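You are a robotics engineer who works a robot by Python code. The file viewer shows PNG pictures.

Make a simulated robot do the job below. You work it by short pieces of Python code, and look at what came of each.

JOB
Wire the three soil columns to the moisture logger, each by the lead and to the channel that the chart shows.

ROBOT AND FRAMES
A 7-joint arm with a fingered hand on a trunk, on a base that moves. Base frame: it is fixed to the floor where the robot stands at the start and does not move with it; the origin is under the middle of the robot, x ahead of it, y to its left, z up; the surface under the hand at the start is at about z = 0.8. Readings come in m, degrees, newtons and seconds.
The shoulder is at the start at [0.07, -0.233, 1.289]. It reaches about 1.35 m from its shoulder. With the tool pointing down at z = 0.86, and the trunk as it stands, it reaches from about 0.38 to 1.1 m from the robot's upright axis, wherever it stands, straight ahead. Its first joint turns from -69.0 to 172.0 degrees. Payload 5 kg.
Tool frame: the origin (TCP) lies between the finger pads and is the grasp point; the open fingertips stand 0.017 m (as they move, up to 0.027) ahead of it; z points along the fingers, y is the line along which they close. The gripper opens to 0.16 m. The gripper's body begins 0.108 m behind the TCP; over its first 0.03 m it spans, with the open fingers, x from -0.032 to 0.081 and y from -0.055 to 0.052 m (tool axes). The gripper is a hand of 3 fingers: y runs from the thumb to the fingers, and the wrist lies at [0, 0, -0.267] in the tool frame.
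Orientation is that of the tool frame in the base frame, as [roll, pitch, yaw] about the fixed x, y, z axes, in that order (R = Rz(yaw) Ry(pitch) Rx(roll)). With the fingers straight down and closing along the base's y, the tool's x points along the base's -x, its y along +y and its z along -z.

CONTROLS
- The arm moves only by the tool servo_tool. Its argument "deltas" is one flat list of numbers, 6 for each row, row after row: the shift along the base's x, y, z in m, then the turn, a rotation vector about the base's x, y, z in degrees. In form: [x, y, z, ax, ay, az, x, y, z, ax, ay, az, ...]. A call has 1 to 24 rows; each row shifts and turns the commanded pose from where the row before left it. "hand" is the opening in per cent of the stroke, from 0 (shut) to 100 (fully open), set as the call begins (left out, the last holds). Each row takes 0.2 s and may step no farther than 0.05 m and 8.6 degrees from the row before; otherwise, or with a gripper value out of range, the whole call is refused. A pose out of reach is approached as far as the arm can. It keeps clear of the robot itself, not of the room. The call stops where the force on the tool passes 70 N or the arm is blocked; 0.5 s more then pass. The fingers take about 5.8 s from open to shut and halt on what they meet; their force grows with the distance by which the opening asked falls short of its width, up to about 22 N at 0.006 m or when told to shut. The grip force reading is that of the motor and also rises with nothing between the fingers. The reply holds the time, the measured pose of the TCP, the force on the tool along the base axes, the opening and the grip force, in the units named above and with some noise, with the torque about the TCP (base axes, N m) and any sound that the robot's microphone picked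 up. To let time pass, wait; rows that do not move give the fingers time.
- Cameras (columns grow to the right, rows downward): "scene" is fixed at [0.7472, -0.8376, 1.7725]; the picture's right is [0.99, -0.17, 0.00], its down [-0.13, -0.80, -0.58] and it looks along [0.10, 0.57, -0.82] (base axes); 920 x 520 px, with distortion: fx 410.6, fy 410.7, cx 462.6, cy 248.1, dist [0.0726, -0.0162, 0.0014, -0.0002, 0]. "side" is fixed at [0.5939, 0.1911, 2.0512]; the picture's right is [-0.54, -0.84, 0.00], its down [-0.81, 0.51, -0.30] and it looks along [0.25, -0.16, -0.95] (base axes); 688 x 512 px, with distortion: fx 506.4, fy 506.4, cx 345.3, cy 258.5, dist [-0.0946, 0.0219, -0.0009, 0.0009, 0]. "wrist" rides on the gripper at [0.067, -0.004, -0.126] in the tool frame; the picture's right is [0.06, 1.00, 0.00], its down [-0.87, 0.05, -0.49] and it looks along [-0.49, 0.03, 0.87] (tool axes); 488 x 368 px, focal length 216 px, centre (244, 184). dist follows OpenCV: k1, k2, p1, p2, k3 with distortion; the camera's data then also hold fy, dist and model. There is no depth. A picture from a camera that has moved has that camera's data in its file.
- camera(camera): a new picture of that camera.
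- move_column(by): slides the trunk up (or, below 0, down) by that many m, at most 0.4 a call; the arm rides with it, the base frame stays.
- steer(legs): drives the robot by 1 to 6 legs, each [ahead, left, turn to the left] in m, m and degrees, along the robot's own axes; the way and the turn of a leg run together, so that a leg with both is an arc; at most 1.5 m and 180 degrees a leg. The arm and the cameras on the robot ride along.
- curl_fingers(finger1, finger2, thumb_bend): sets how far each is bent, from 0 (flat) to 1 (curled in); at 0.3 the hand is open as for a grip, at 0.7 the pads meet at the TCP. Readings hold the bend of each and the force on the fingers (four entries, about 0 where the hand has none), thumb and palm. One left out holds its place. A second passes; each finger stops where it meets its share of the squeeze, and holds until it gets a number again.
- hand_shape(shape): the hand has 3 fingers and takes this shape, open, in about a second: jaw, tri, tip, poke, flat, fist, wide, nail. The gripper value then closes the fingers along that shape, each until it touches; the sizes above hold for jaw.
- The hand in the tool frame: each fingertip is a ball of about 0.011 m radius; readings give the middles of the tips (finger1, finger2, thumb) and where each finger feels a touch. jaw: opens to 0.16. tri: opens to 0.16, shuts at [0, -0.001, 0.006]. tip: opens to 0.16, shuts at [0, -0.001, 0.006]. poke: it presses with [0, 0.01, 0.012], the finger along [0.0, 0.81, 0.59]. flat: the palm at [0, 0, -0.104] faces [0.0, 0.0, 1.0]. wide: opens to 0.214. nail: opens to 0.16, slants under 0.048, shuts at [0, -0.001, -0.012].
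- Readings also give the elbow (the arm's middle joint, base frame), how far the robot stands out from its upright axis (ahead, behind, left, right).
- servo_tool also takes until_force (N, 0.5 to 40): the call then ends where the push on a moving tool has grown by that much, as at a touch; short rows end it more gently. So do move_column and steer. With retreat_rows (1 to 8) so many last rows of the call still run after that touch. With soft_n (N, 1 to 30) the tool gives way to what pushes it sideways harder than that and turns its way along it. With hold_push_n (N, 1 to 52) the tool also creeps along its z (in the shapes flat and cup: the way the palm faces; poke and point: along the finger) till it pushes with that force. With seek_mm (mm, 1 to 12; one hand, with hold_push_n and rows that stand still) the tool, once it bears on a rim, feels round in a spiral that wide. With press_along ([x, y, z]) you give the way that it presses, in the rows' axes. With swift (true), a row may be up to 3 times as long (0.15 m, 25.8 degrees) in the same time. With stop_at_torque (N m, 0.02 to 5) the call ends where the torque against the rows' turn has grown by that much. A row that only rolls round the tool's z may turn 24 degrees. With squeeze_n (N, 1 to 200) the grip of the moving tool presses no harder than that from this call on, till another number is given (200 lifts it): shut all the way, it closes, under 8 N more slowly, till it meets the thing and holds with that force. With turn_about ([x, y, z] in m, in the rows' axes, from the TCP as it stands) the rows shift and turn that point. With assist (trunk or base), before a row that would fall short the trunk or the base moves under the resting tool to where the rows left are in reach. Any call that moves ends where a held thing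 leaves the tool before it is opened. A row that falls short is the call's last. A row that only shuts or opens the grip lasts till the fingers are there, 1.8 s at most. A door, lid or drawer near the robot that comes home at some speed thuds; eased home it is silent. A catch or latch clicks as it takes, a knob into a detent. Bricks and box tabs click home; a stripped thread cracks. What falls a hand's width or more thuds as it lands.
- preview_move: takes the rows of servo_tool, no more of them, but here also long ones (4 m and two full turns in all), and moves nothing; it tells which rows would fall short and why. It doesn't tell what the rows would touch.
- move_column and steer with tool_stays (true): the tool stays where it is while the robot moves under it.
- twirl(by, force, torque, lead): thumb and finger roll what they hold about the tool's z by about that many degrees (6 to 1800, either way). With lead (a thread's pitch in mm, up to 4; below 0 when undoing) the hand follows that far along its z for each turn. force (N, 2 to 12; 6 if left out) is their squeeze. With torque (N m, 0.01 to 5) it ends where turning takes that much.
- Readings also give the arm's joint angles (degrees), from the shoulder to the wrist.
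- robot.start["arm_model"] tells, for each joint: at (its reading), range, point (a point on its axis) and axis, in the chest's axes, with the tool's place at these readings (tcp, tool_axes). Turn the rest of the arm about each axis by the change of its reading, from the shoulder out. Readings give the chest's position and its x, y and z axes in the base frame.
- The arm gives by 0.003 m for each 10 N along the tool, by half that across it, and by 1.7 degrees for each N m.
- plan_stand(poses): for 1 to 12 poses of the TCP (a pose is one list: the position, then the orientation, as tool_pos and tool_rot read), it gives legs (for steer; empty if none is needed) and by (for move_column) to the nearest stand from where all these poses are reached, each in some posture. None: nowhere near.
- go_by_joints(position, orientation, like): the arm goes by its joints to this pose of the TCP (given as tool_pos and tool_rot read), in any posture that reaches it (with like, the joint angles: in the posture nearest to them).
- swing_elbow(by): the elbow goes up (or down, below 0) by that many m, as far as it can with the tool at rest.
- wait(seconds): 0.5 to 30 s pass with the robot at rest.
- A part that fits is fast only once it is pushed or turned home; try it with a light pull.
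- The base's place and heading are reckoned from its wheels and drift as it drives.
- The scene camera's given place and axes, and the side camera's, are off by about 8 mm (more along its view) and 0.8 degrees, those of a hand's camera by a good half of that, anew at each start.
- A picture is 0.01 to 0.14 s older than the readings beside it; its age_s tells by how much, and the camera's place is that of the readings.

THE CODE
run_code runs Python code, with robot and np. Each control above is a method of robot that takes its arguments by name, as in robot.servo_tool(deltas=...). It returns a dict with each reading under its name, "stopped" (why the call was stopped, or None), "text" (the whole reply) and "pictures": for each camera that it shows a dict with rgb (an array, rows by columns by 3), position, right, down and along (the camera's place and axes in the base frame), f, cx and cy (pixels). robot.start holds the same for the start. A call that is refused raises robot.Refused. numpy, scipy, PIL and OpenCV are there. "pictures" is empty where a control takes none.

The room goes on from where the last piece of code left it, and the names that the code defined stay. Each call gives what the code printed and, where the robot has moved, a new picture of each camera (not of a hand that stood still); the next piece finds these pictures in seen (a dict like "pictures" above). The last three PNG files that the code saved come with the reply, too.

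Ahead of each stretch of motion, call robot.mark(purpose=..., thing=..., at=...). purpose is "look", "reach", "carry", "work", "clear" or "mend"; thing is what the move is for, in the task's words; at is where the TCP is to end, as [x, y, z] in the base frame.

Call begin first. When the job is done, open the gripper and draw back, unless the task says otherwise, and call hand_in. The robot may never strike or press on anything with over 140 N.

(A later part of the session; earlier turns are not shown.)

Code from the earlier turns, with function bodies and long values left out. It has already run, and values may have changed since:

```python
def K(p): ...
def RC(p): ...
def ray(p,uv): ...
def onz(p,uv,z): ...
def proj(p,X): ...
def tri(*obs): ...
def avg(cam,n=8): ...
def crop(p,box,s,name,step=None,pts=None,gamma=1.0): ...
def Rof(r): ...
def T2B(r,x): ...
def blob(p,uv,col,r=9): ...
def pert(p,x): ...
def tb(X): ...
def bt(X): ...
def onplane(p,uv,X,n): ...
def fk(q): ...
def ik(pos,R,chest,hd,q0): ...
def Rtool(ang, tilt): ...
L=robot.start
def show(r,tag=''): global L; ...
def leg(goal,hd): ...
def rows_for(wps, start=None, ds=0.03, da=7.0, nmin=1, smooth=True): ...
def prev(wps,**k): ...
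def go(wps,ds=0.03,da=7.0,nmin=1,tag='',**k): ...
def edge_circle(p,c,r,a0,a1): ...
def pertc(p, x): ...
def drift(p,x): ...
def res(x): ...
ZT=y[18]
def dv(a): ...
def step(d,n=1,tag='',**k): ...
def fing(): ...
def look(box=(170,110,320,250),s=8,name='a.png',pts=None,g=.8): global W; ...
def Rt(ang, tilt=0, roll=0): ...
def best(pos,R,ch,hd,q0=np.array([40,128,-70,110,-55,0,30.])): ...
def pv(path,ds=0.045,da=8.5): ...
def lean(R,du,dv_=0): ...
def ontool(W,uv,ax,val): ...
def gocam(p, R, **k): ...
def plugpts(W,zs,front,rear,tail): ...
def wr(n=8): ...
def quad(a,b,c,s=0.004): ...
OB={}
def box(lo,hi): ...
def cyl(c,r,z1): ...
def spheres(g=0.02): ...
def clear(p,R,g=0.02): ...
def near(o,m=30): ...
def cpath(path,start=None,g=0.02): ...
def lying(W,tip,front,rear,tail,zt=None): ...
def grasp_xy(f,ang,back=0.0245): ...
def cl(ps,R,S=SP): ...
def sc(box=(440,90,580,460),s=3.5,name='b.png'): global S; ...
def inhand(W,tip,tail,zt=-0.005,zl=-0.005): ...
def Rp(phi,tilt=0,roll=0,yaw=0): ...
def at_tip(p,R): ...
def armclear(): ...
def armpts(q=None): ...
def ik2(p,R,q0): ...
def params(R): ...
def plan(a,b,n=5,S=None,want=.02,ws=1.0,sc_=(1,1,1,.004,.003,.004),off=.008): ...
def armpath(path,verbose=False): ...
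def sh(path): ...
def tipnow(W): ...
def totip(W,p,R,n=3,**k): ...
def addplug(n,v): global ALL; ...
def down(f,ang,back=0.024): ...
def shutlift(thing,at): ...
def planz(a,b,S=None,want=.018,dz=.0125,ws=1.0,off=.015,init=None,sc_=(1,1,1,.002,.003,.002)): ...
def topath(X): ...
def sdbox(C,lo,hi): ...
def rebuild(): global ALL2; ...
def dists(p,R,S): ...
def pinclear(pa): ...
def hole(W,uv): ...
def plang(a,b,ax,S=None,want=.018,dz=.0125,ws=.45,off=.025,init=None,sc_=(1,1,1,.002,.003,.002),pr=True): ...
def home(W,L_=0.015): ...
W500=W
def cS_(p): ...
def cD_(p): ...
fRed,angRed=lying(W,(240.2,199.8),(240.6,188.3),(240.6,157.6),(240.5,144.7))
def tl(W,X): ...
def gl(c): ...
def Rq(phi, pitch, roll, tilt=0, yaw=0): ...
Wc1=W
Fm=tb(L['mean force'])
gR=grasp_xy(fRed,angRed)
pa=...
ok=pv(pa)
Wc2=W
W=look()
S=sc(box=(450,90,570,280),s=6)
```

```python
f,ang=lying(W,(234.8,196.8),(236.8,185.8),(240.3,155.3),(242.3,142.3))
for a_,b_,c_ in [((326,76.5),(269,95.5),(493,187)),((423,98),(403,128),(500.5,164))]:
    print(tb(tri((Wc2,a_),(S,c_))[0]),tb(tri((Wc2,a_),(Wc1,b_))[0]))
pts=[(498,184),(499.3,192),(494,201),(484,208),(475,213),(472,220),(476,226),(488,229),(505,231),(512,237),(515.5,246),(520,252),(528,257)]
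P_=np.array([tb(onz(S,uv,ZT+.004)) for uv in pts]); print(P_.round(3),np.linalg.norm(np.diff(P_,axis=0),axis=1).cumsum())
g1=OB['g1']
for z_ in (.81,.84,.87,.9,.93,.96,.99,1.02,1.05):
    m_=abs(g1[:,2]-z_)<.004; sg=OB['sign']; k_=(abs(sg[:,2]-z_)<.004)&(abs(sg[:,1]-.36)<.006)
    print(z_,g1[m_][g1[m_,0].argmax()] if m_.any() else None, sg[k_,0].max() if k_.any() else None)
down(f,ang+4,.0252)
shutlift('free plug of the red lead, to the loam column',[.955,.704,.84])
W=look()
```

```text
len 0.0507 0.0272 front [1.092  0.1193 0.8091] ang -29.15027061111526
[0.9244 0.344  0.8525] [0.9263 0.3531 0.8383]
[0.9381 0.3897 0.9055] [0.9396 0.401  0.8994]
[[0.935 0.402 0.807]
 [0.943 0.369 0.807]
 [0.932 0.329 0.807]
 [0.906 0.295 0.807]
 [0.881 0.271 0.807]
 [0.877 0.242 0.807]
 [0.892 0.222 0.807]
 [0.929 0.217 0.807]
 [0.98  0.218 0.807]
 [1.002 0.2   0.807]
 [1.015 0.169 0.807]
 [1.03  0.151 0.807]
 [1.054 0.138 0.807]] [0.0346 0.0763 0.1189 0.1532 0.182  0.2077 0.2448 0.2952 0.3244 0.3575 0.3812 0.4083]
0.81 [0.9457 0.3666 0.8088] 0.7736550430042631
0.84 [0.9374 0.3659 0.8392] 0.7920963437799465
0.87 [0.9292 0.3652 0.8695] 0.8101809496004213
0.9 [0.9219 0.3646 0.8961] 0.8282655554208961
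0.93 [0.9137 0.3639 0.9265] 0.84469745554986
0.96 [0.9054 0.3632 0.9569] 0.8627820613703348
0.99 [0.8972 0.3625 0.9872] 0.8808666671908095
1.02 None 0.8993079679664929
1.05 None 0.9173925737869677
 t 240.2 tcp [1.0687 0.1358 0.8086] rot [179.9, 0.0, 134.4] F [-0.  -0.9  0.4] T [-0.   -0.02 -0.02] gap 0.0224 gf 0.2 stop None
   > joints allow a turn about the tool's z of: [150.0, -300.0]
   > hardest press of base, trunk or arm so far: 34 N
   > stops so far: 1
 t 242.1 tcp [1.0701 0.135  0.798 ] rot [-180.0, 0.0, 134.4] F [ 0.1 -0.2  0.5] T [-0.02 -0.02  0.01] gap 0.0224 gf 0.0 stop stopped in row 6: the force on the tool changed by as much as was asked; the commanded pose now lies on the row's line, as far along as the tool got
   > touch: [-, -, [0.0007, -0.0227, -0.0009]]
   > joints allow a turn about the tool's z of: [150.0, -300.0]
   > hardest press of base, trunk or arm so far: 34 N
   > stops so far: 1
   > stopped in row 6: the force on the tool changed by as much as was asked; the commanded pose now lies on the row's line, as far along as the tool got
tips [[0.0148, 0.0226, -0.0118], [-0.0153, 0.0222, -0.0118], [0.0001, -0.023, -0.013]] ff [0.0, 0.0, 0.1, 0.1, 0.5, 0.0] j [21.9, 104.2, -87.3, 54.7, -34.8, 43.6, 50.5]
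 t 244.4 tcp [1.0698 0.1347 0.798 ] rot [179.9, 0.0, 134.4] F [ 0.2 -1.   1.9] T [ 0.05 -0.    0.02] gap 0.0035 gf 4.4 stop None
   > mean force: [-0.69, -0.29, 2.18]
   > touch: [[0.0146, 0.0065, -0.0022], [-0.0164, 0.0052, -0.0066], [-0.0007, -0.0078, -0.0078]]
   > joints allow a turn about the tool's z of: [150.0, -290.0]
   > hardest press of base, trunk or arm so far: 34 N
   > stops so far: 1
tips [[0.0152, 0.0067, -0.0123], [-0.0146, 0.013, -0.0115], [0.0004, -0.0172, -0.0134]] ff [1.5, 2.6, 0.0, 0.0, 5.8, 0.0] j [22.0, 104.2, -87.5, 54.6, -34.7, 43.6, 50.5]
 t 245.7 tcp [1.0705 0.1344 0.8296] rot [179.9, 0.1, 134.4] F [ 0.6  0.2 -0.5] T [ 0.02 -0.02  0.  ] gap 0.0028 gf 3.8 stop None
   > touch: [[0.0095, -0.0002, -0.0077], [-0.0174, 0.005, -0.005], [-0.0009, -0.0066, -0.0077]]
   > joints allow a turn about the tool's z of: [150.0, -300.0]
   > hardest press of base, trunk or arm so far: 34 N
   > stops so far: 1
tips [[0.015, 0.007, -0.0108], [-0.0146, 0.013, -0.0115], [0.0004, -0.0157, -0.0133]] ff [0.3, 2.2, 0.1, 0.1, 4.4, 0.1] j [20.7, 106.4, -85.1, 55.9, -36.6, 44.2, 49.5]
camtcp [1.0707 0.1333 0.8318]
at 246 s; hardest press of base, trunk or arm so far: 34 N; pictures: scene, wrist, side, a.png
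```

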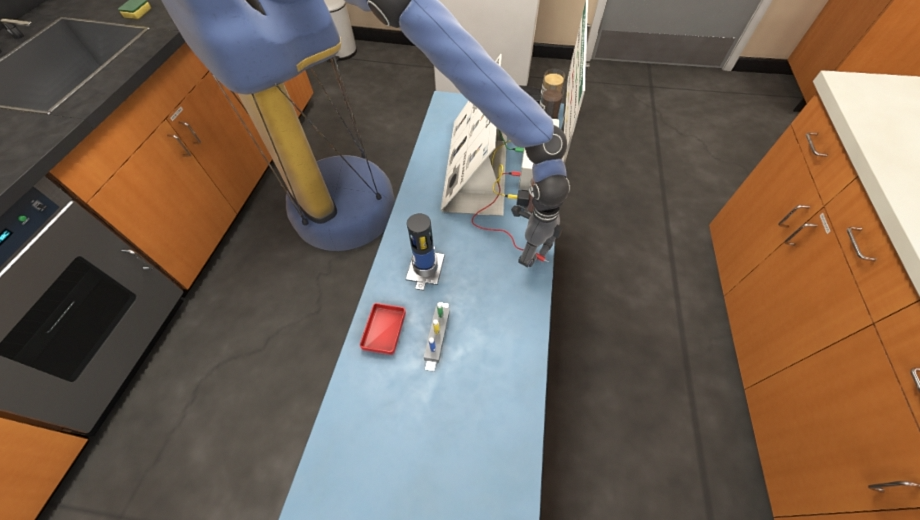

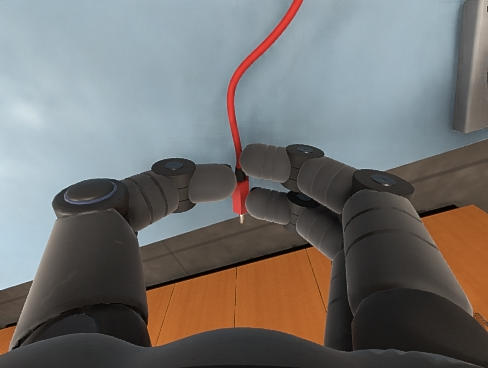

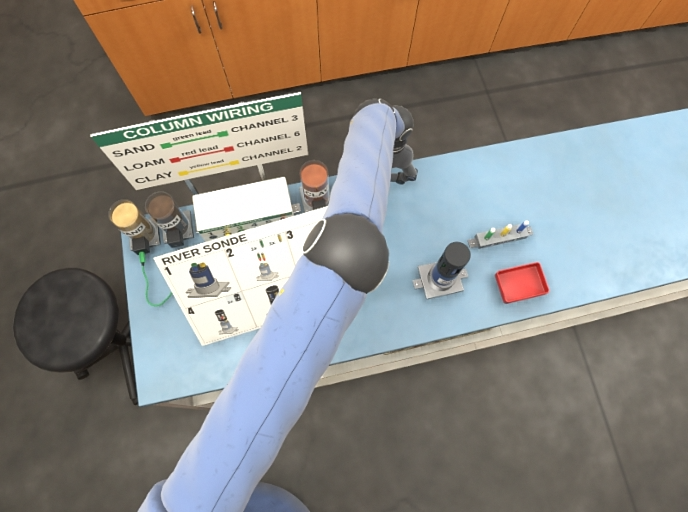

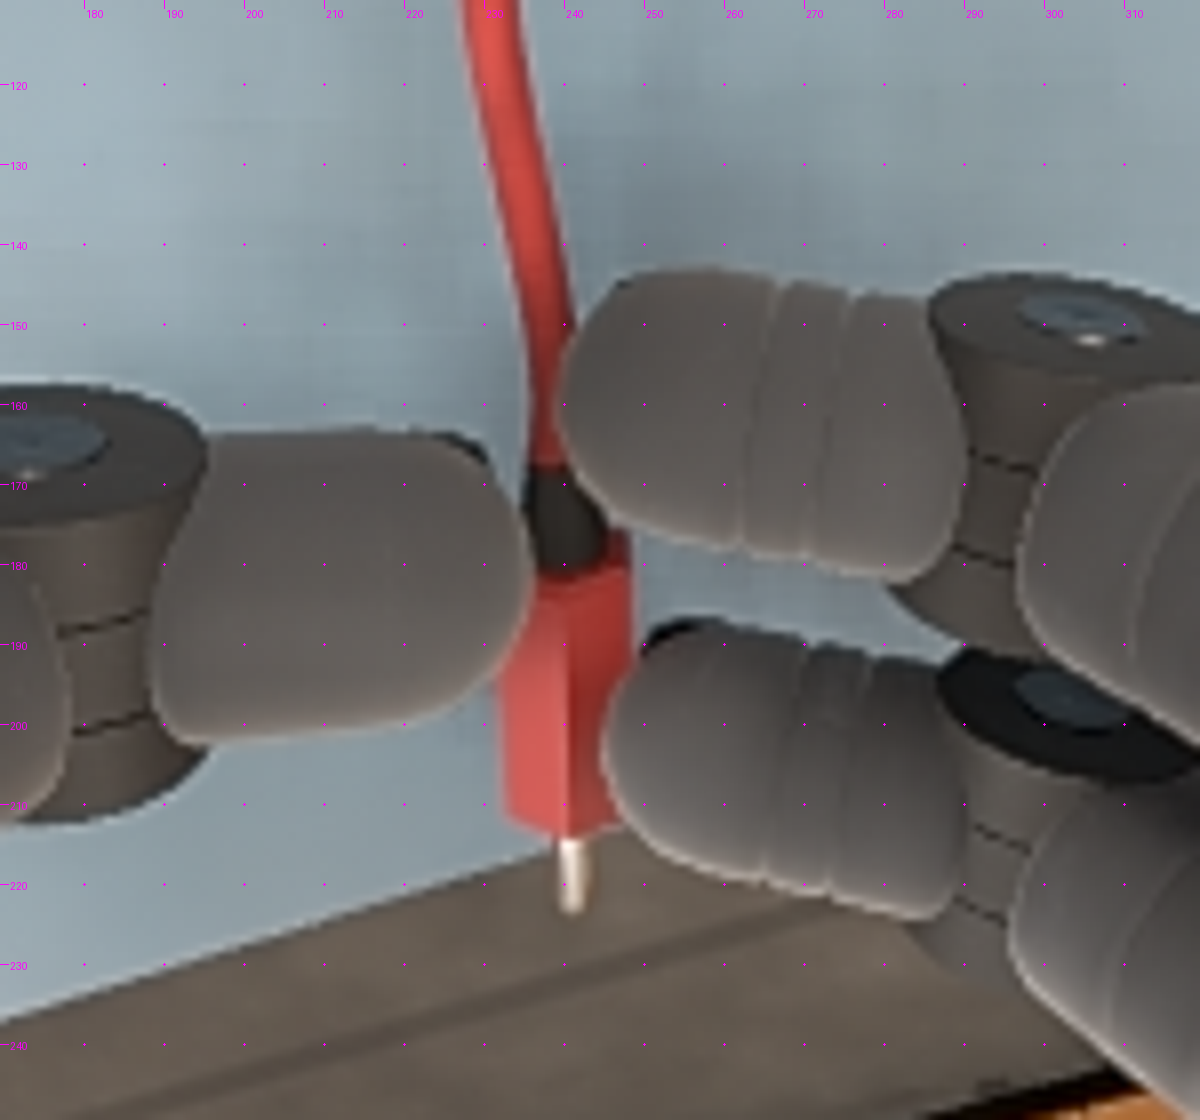

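```python
go([((1.052,.143,.848),Rt(-23))],ds=.007,da=4,hand=0,squeeze_n=11); fing()
W=look()
pa=[((1.025,.165,.905),Rt(-18)),((.992,.205,.96),Rp(-11,4,0)),((.975,.27,.98),Rp(-5,9,0)),((.968,.36,.98),Rp(-2,10,0)),((.96,.48,.98),Rp(0,10,0))]
cpath(pa,g=.002); armpath(pa); pv(pa)
```

```text
t 247.7 tcp [1.0506 0.1429 0.8479] rot [-179.6, -0.4, 136.9] F [1.  0.6 0.3] T [-0.03  0.01  0.02] gap 0.0015 gf 7.5 stop None
   > touch: [[0.0088, 0.0009, -0.0082], [-0.0188, 0.0047, -0.0043], [-0.0007, -0.0067, -0.0076]]
   > joints allow a turn about the tool's z of: [150.0, -300.0]
   > hardest press of base, trunk or arm so far: 34 N
   > stops so far: 1
tips [[0.0155, 0.0083, -0.0113], [-0.0153, 0.0124, -0.0112], [-0.0002, -0.0155, -0.0132]] ff [0.4, 3.8, 0.0, 0.0, 7.0, 0.1] j [20.7, 109.8, -84.9, 61.3, -36.6, 42.8, 48.2]
camtcp [1.0517 0.1406 0.8516]
forearm axis to (chart,sign): [146 166] end q [  5. 127. -52.  99. -48.  38.  49.]
every row is in reach
at 248 s; hardest press of base, trunk or arm so far: 34 N; pictures: scene, wrist, side, a.png
```

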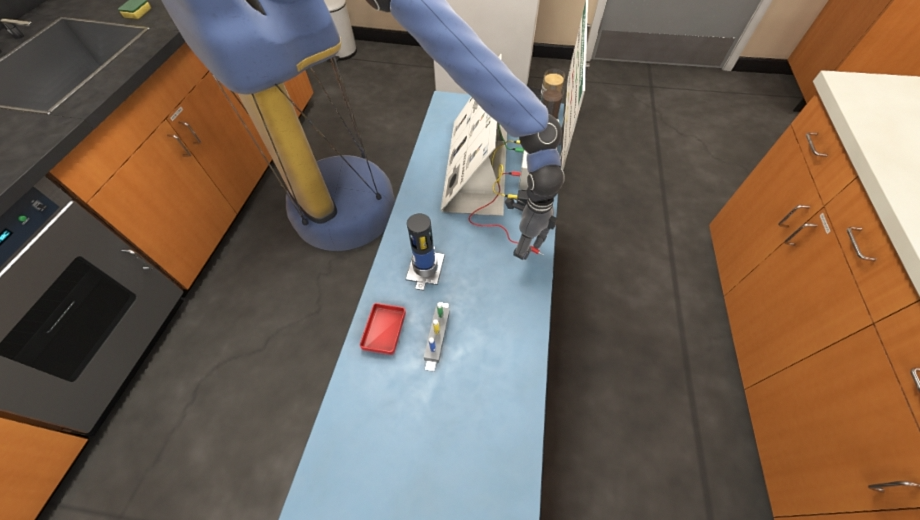

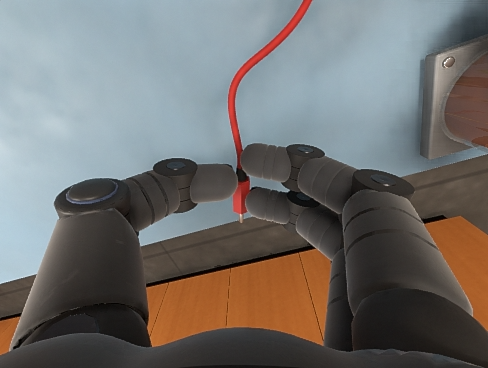

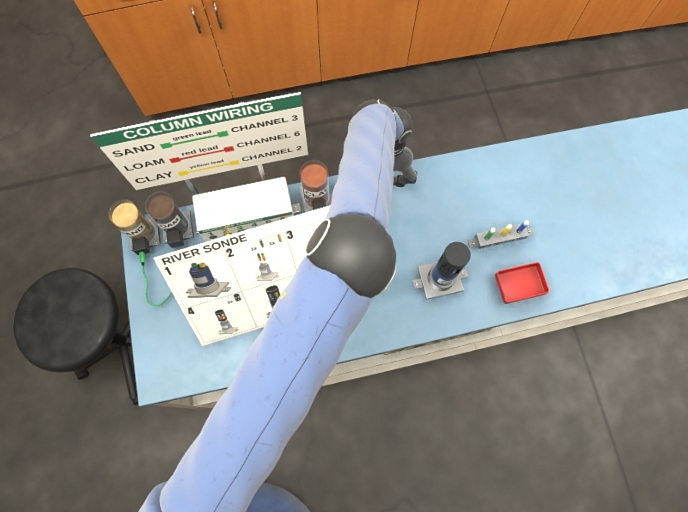

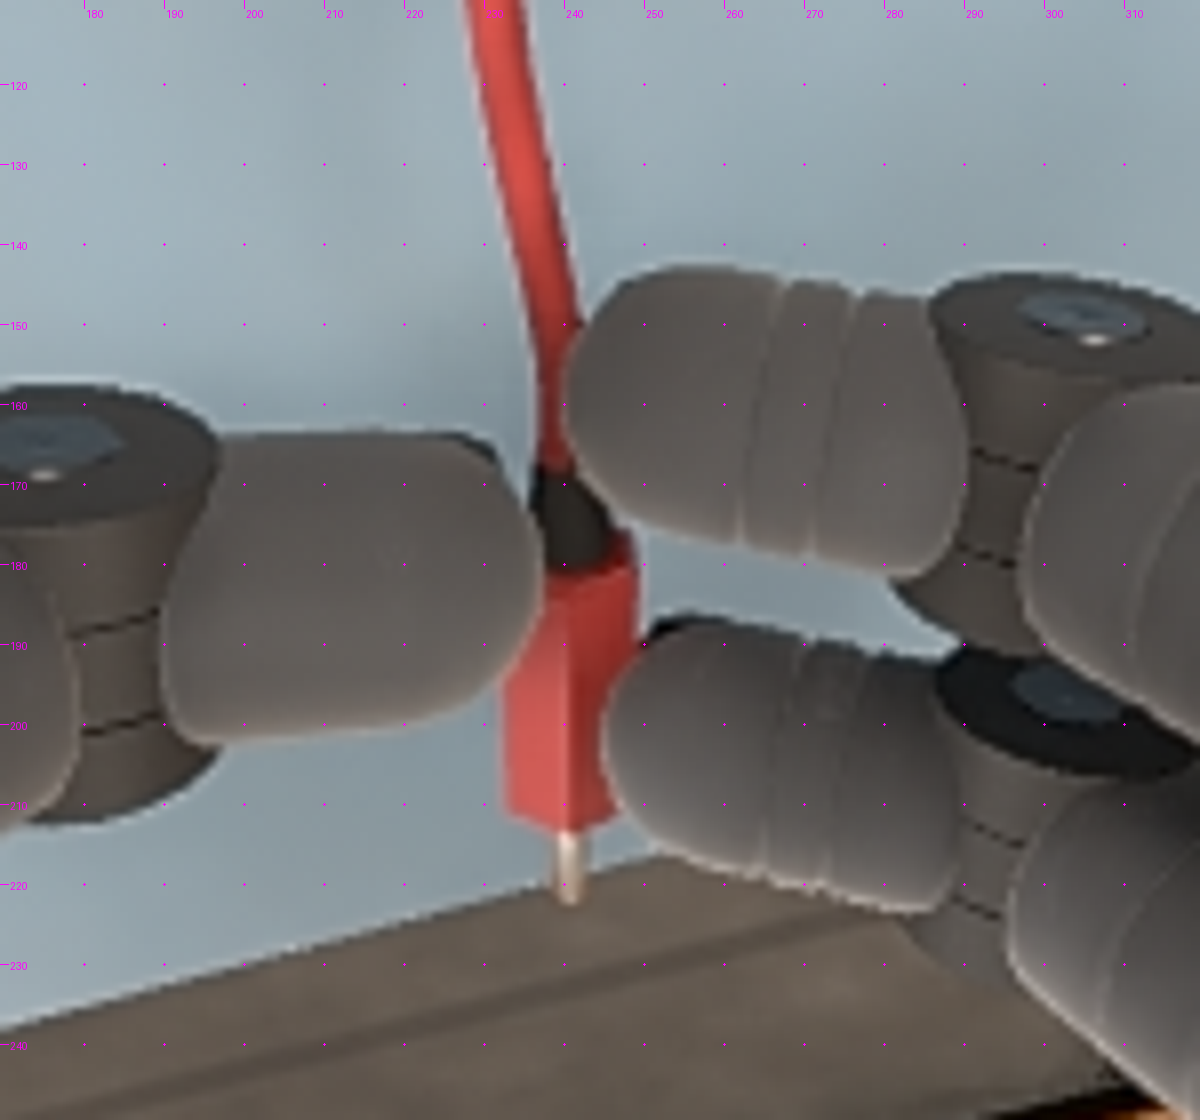

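```python
pa=[((1.025,.165,.905),Rt(-18)),((.988,.205,.96),Rp(-11,4,0)),((.968,.27,.98),Rp(-5,9,0)),((.958,.36,.98),Rp(-2,10,0)),((.952,.44,.98),Rp(0,10,0))]
cpath(pa,g=.002)
go(pa,ds=.022,da=5); fing()
W=look()
S=sc(box=(450,90,570,280),s=6)
crop(W,(0,0,300,200),4,'c.png',20,gamma=.7)
```

```text
sign (26, 'thumb', [0.962, 0.327, 0.98])
 t 251.9 tcp [0.951  0.4384 0.9801] rot [179.8, -9.7, 159.9] F [-0.8 -0.7 -0.3] T [-0.01 -0.   -0.01] gap 0.0014 gf 7.6 stop None
   > touch: [[0.0088, -0.0001, -0.0082], [-0.019, 0.0051, -0.0031], [-0.0009, -0.0066, -0.0078]]
   > joints allow a turn about the tool's z of: [140.0, -260.0]
   > hardest press of base, trunk or arm so far: 34 N
   > stops so far: 1
tips [[0.0151, 0.0071, -0.011], [-0.0153, 0.0124, -0.0112], [-0.0002, -0.0155, -0.0132]] ff [0.9, 4.2, 0.0, 0.0, 7.9, 0.1] j [8.5, 128.4, -57.9, 98.8, -46.3, 38.2, 46.2]
camtcp [0.9511 0.4387 0.9827]
at 252 s; hardest press of base, trunk or arm so far: 34 N; pictures: scene, wrist, side, a.png, b.png, c.png
```

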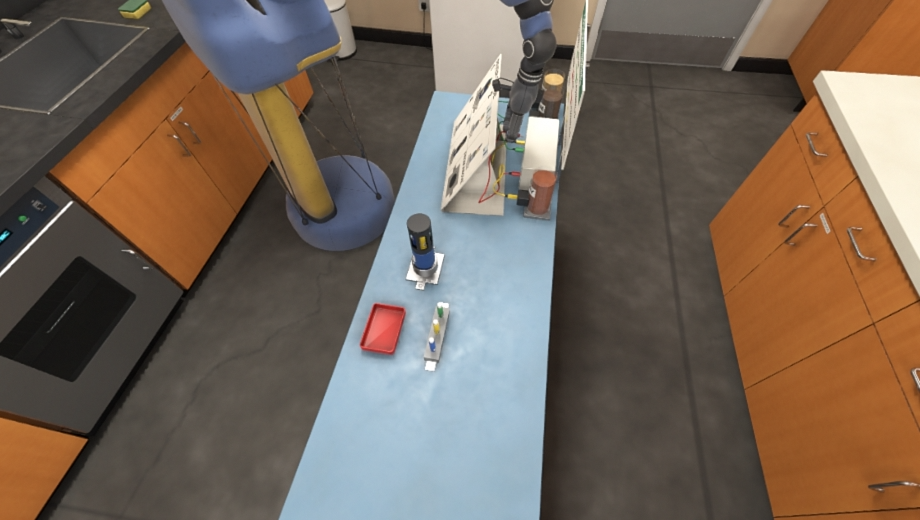

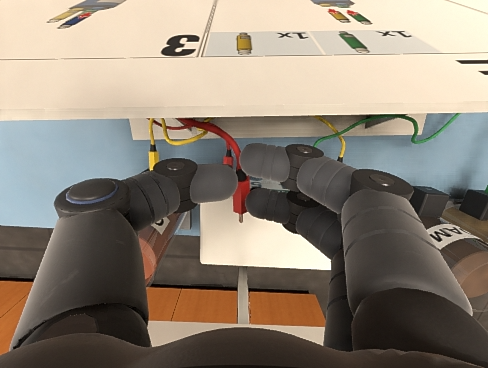

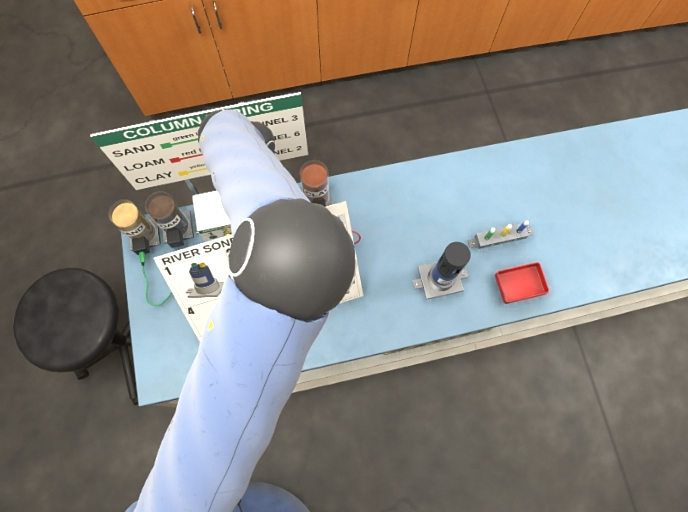

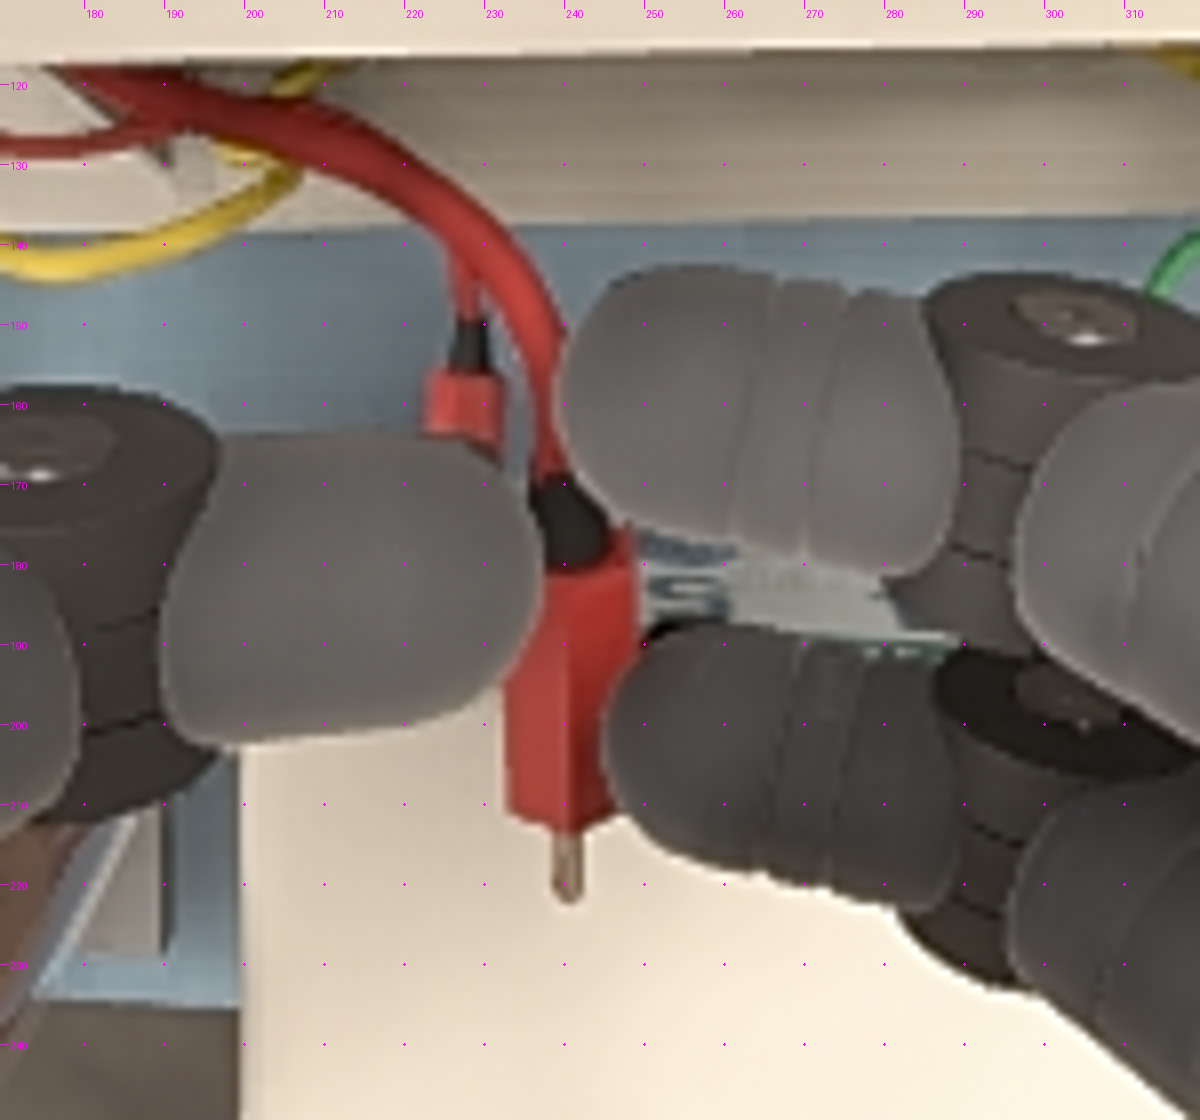

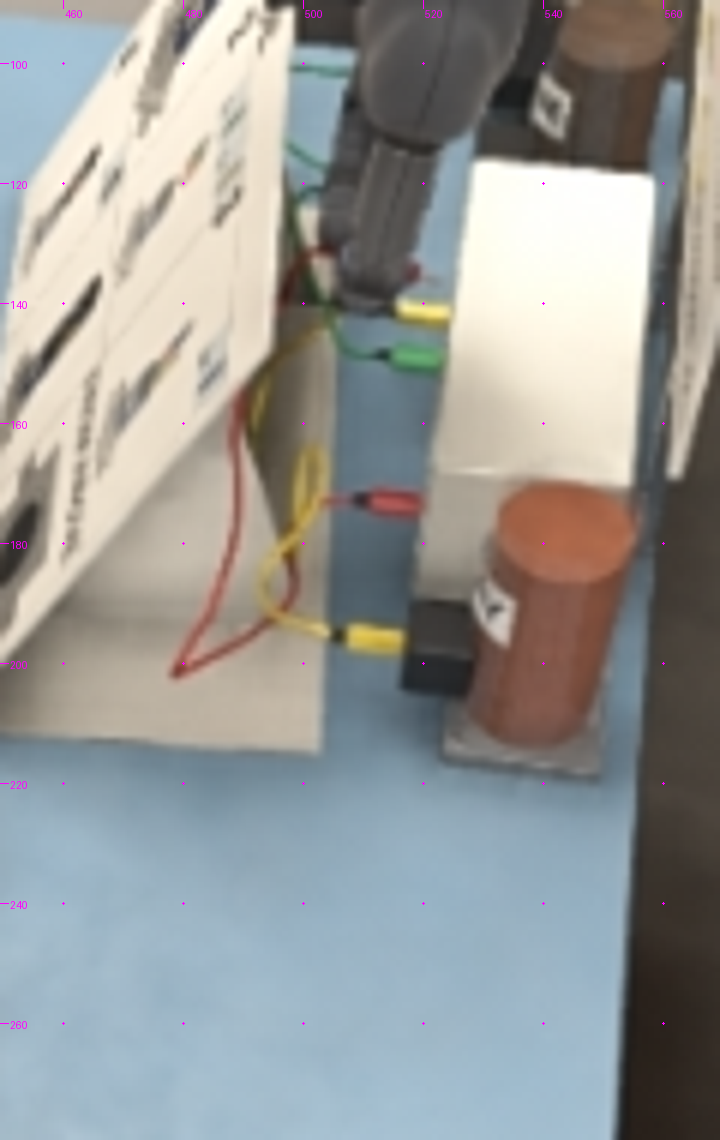

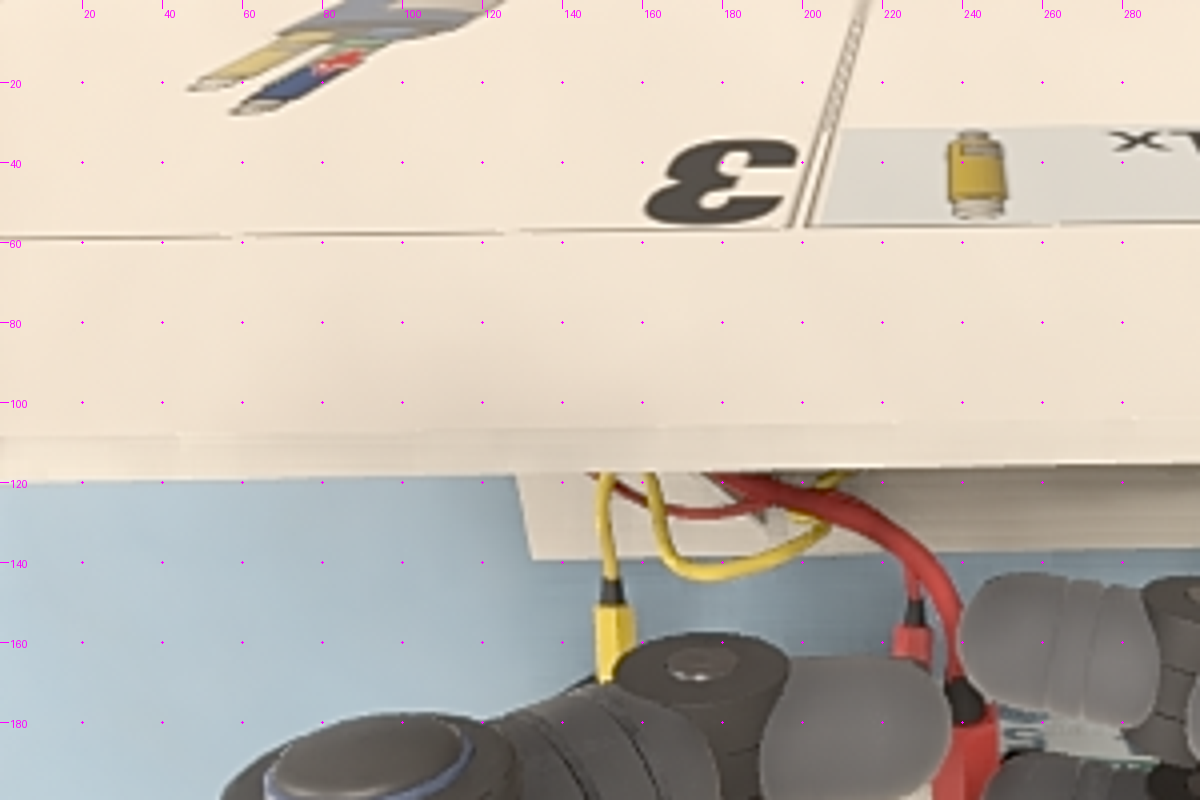

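```python
tipT,phi=inhand(W,(240.5,222.2),(238.6,166.5),zt=.0005,zl=-.0068)
SP=np.r_[spheres(0.002),[[*tipT,.002,0]],[[0,0,-.36,.047,3]]]
rebuild()
for roll in(0,8,15,22):
    print(roll)
    for ut_ in(.992,1.014):
        p_,R_=at_tip((ut_,.7044,.843),Rq(phi,7.5,roll)); print('   ',p_.round(4),near(clear(p_,R_,.002),30))
crop(W500,(250,0,488,190),5,'c.png',10,gamma=.7)
crop(W,(300,100,488,240),6,'b.png',10,gamma=.7)
```

```text
tip [-0.0424  0.0007  0.0005] tail [ 0.0084 -0.0035 -0.0068] phi -4.807041613425424 len 0.05147416539727067
0
    [0.95   0.7072 0.838 ] {'sign': (1, 'wrist'), 'g2': (29, 'thumb'), 'loam': (25, 'finger')}
    [0.972  0.7072 0.838 ] {'sign': (19, 'wrist'), 'logger': (25, 'thumb'), 'sand': (18, 'finger'), 'loam': (3, 'finger'), 'psand': (29, 'finger')}
8
    [0.95   0.7065 0.8376] {'sign': (22, 'wrist'), 'sand': (29, 'finger'), 'loam': (25, 'finger'), 'psand': (25, 'finger')}
    [0.972  0.7065 0.8376] {'logger': (27, 'thumb'), 'sand': (12, 'finger'), 'loam': (3, 'finger'), 'psand': (21, 'finger')}
15
    [0.95   0.7058 0.8374] {'sand': (26, 'finger'), 'loam': (25, 'finger'), 'psand': (17, 'finger'), 'table': (28, 'finger')}
    [0.972  0.7058 0.8374] {'sand': (6, 'finger'), 'loam': (3, 'finger'), 'psand': (13, 'finger'), 'table': (28, 'finger')}
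22
    [0.95   0.7051 0.8373] {'sand': (25, 'finger'), 'loam': (25, 'finger'), 'psand': (8, 'finger'), 'table': (23, 'finger')}
    [0.972  0.7051 0.8373] {'sand': (3, 'finger'), 'loam': (3, 'finger'), 'psand': (5, 'finger'), 'table': (23, 'finger')}
at 252 s; hardest press of base, trunk or arm so far: 34 N; pictures: c.png, b.png
```

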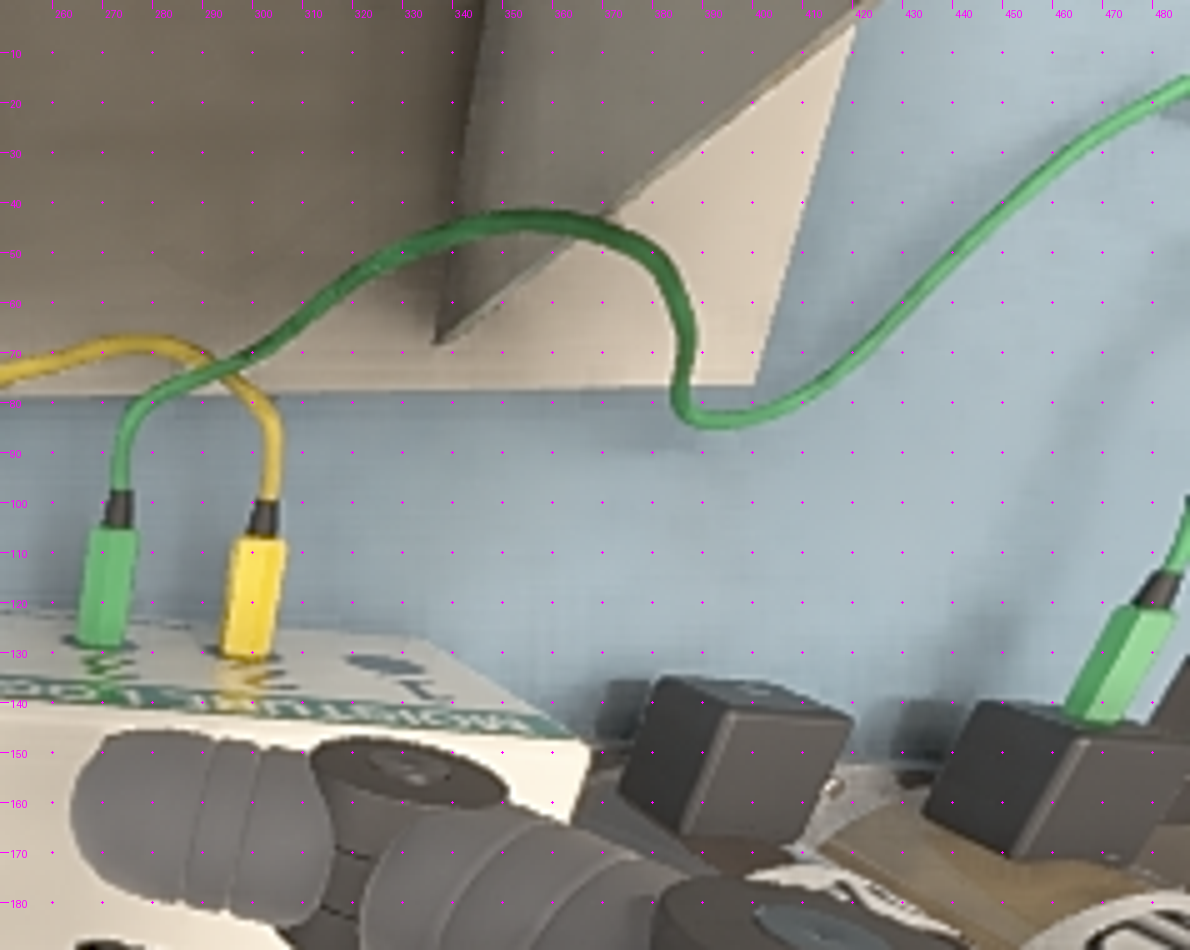

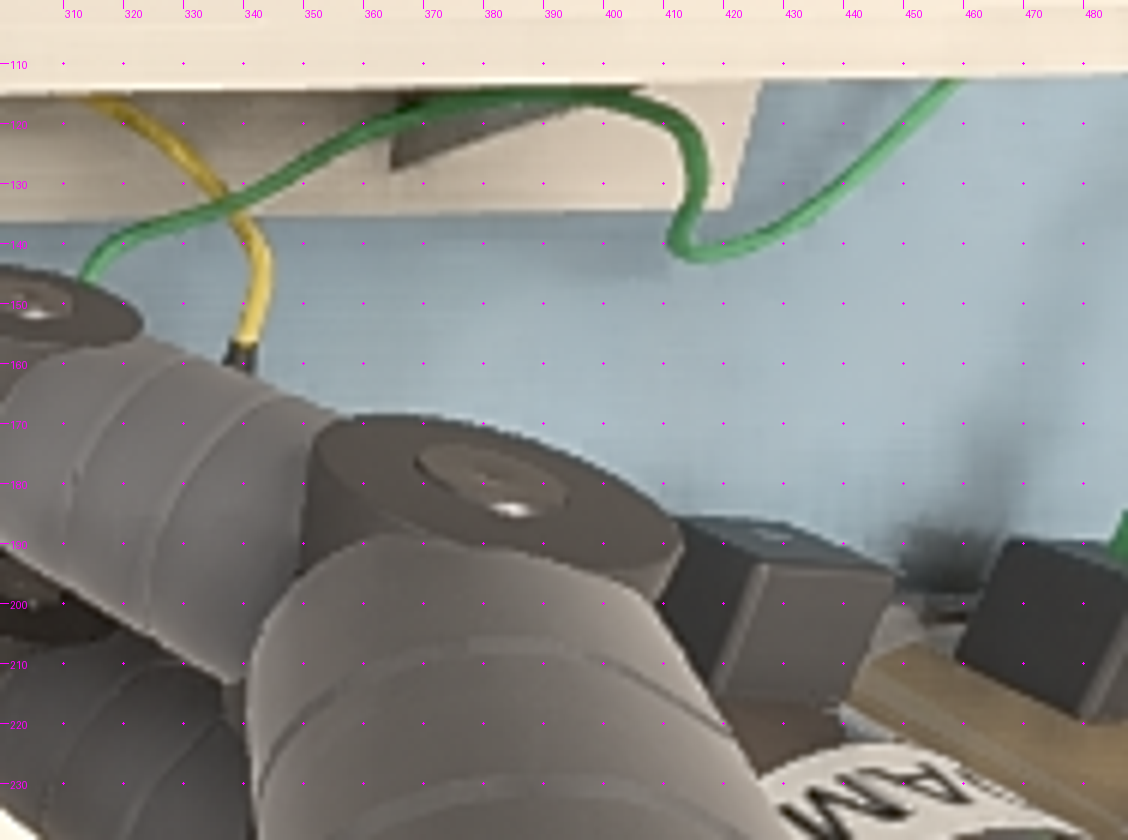

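```python
for a_,b_ in [((357,43),(390,115.5)),((386,62),(415,126)),((386,81),(412,139)),((394,84),(417,142))]: print(tb(tri((W500,a_),(W,b_))[0]))
print('loam',tb(tri((W500,(400.5,137.5)),(W,(428.5,188.7)))[0]))
RL=Rq(phi,7.5,9)
pa=[((.948,.58,.978),Rp(-1,10,2)),((.945,.68,.972),Rp(-3,8,11)),((.945,.713,.945),Rp(-4,6,15)),((.947,.718,.895),Rp(phi,2,13)),at_tip((.9915,.7125,.848),Rq(phi,4,9))]
cpath(pa,g=.002); armpath(sh(pa),True); pinclear(pa)
if pv(sh(pa+[at_tip((.996,.7044,.843),RL),at_tip((1.014,.7044,.843),RL)])):
    go(sh(pa[:1]),ds=.014,da=5); fing()
    W=look()
    S=sc(box=(460,80,560,220),s=8)
```

```text
[0.9053 0.6066 0.865 ]
[0.9167 0.652  0.8483]
[0.935  0.6742 0.8227]
[0.9385 0.6902 0.8142]
loam [1.0001 0.7084 0.8396]
   sign (25, 'finger', [0.951, 0.438, 0.98])
   sand (26, 'finger', [0.949, 0.715, 0.845])
   loam (26, 'finger', [0.949, 0.715, 0.85])
   psand (22, 'finger', [0.949, 0.715, 0.845])
forearm axis to (chart,sign): [(177, 263), (177, 264), (177, 264), (177, 264), (178, 265), (178, 265), (178, 265), (178, 265), (178, 265), (179, 264), (180, 263), (181, 261), (182, 261), (184, 263), (183, 258), (186, 255), (185, 243), (183, 226), (182, 209), (185, 189), (189, 168), (191, 157)] end q [-25. 120. -15. 112. -49.   6.  83.]
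pin 0.006754273511595648
every row is in reach
 t 254.8 tcp [0.9484 0.5814 0.9757] rot [-177.8, -10.0, 159.0] F [ 0.  -0.3  0.3] T [0.03 0.02 0.02] gap 0.0014 gf 7.8 stop None
   > touch: [[0.0089, 0.0011, -0.0081], [-0.0184, 0.0046, -0.0025], [-0.0004, -0.0071, -0.0081]]
   > joints allow a turn about the tool's z of: [120.0, -250.0]
   > hardest press of base, trunk or arm so far: 34 N
   > stops so far: 1
tips [[0.0155, 0.0073, -0.0103], [-0.0153, 0.0124, -0.0112], [-0.0002, -0.0155, -0.0132]] ff [1.0, 4.1, 0.0, 0.1, 8.1, 0.1] j [1.3, 126.0, -40.2, 104.9, -52.5, 33.3, 58.9]
camtcp [0.9502 0.5802 0.9777]
at 255 s; hardest press of base, trunk or arm so far: 34 N; pictures: scene, wrist, side, a.png, b.png
```

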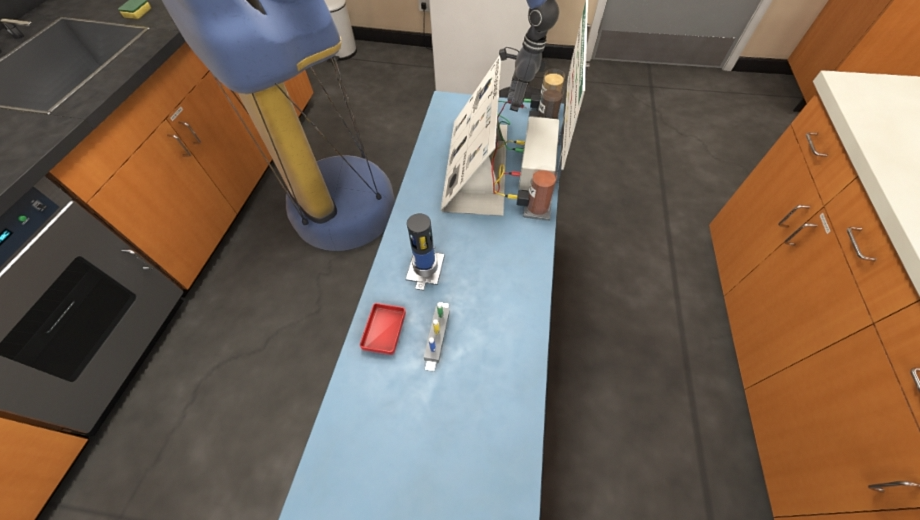

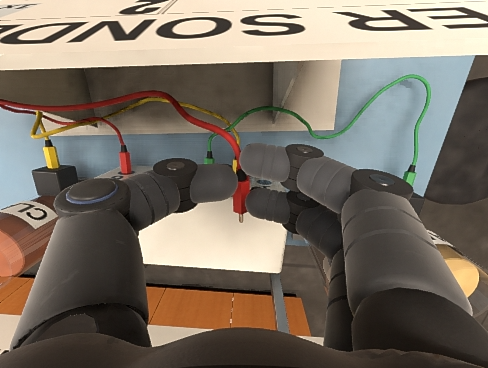

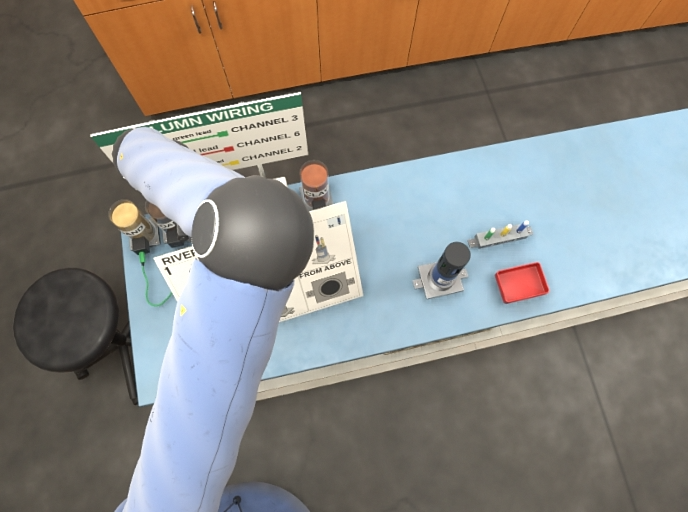

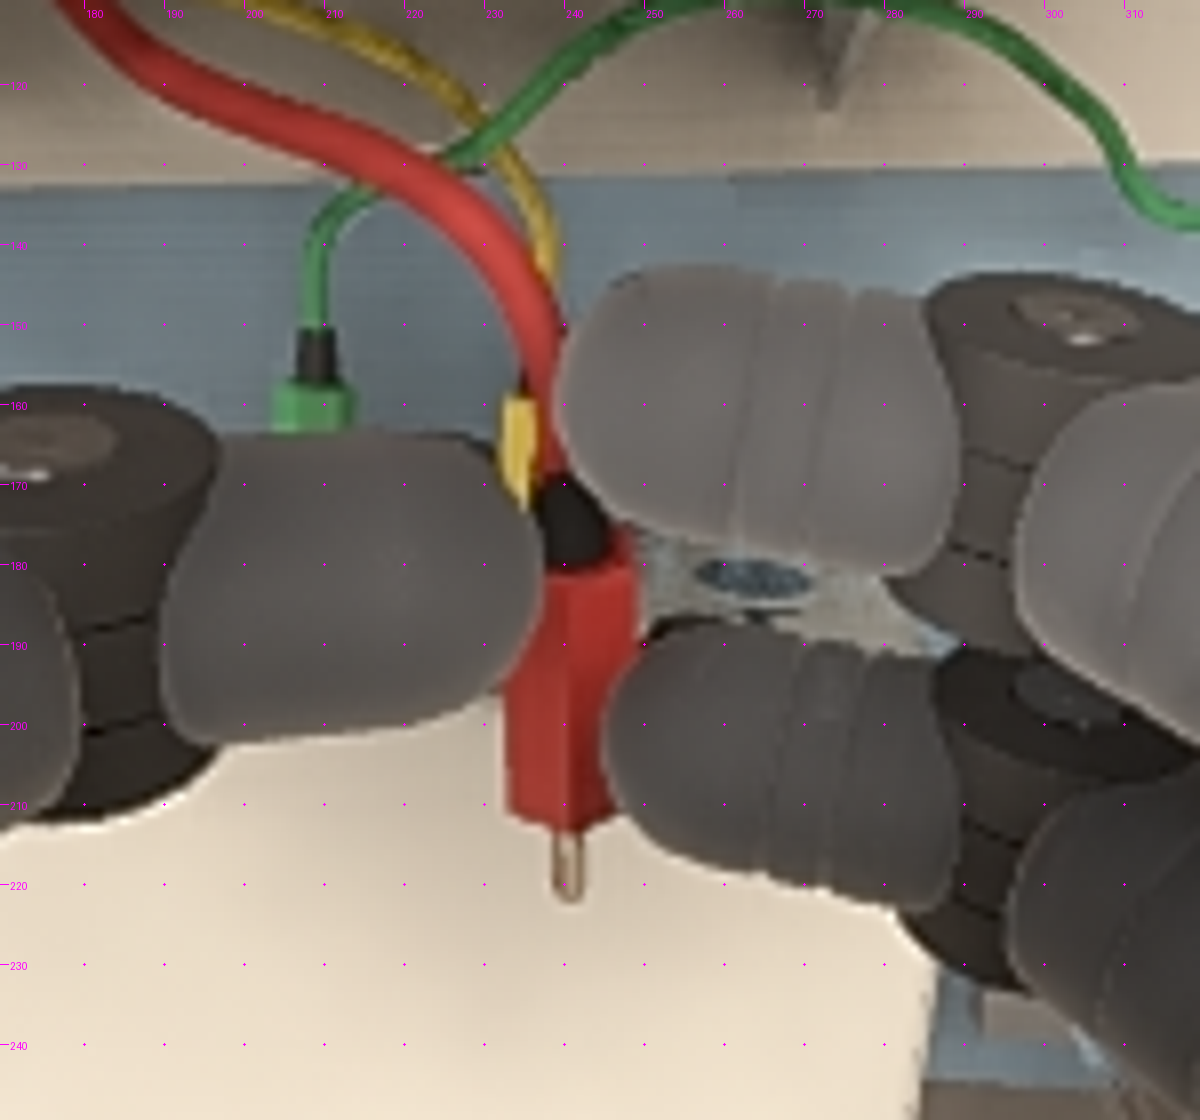

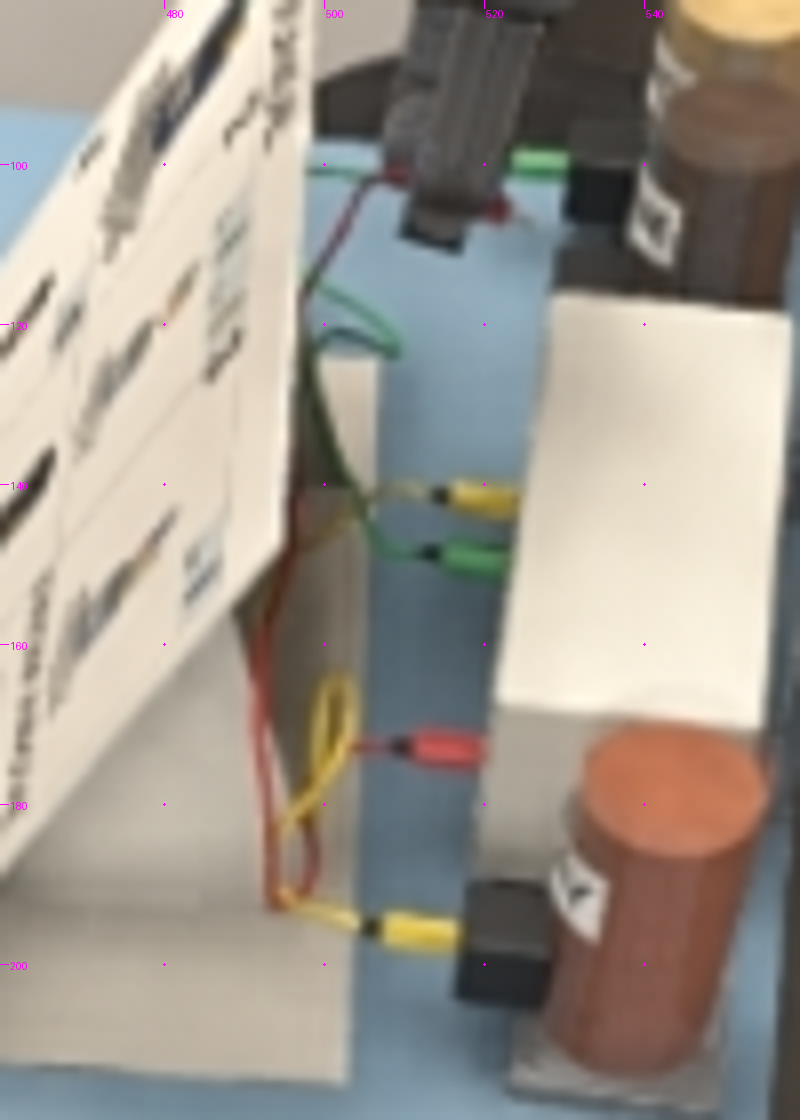

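```python
W580=W
crop(W,(0,70,160,190),8,'c.png',10,gamma=.6)
crop(S,(480,150,520,205),20,'b.png',10)
print(proj(S,[W['tcp']+W['R']@tipT,W['tcp']+W['R']@np.array([.0084,-.0035,-.0068])]))
crop(S,(500,92,535,117),28,'a.png',5)
```

```text
[[527.1148 107.5443]
 [511.7325 102.0812]]
at 255 s; hardest press of base, trunk or arm so far: 34 N; pictures: c.png, b.png, a.png
```

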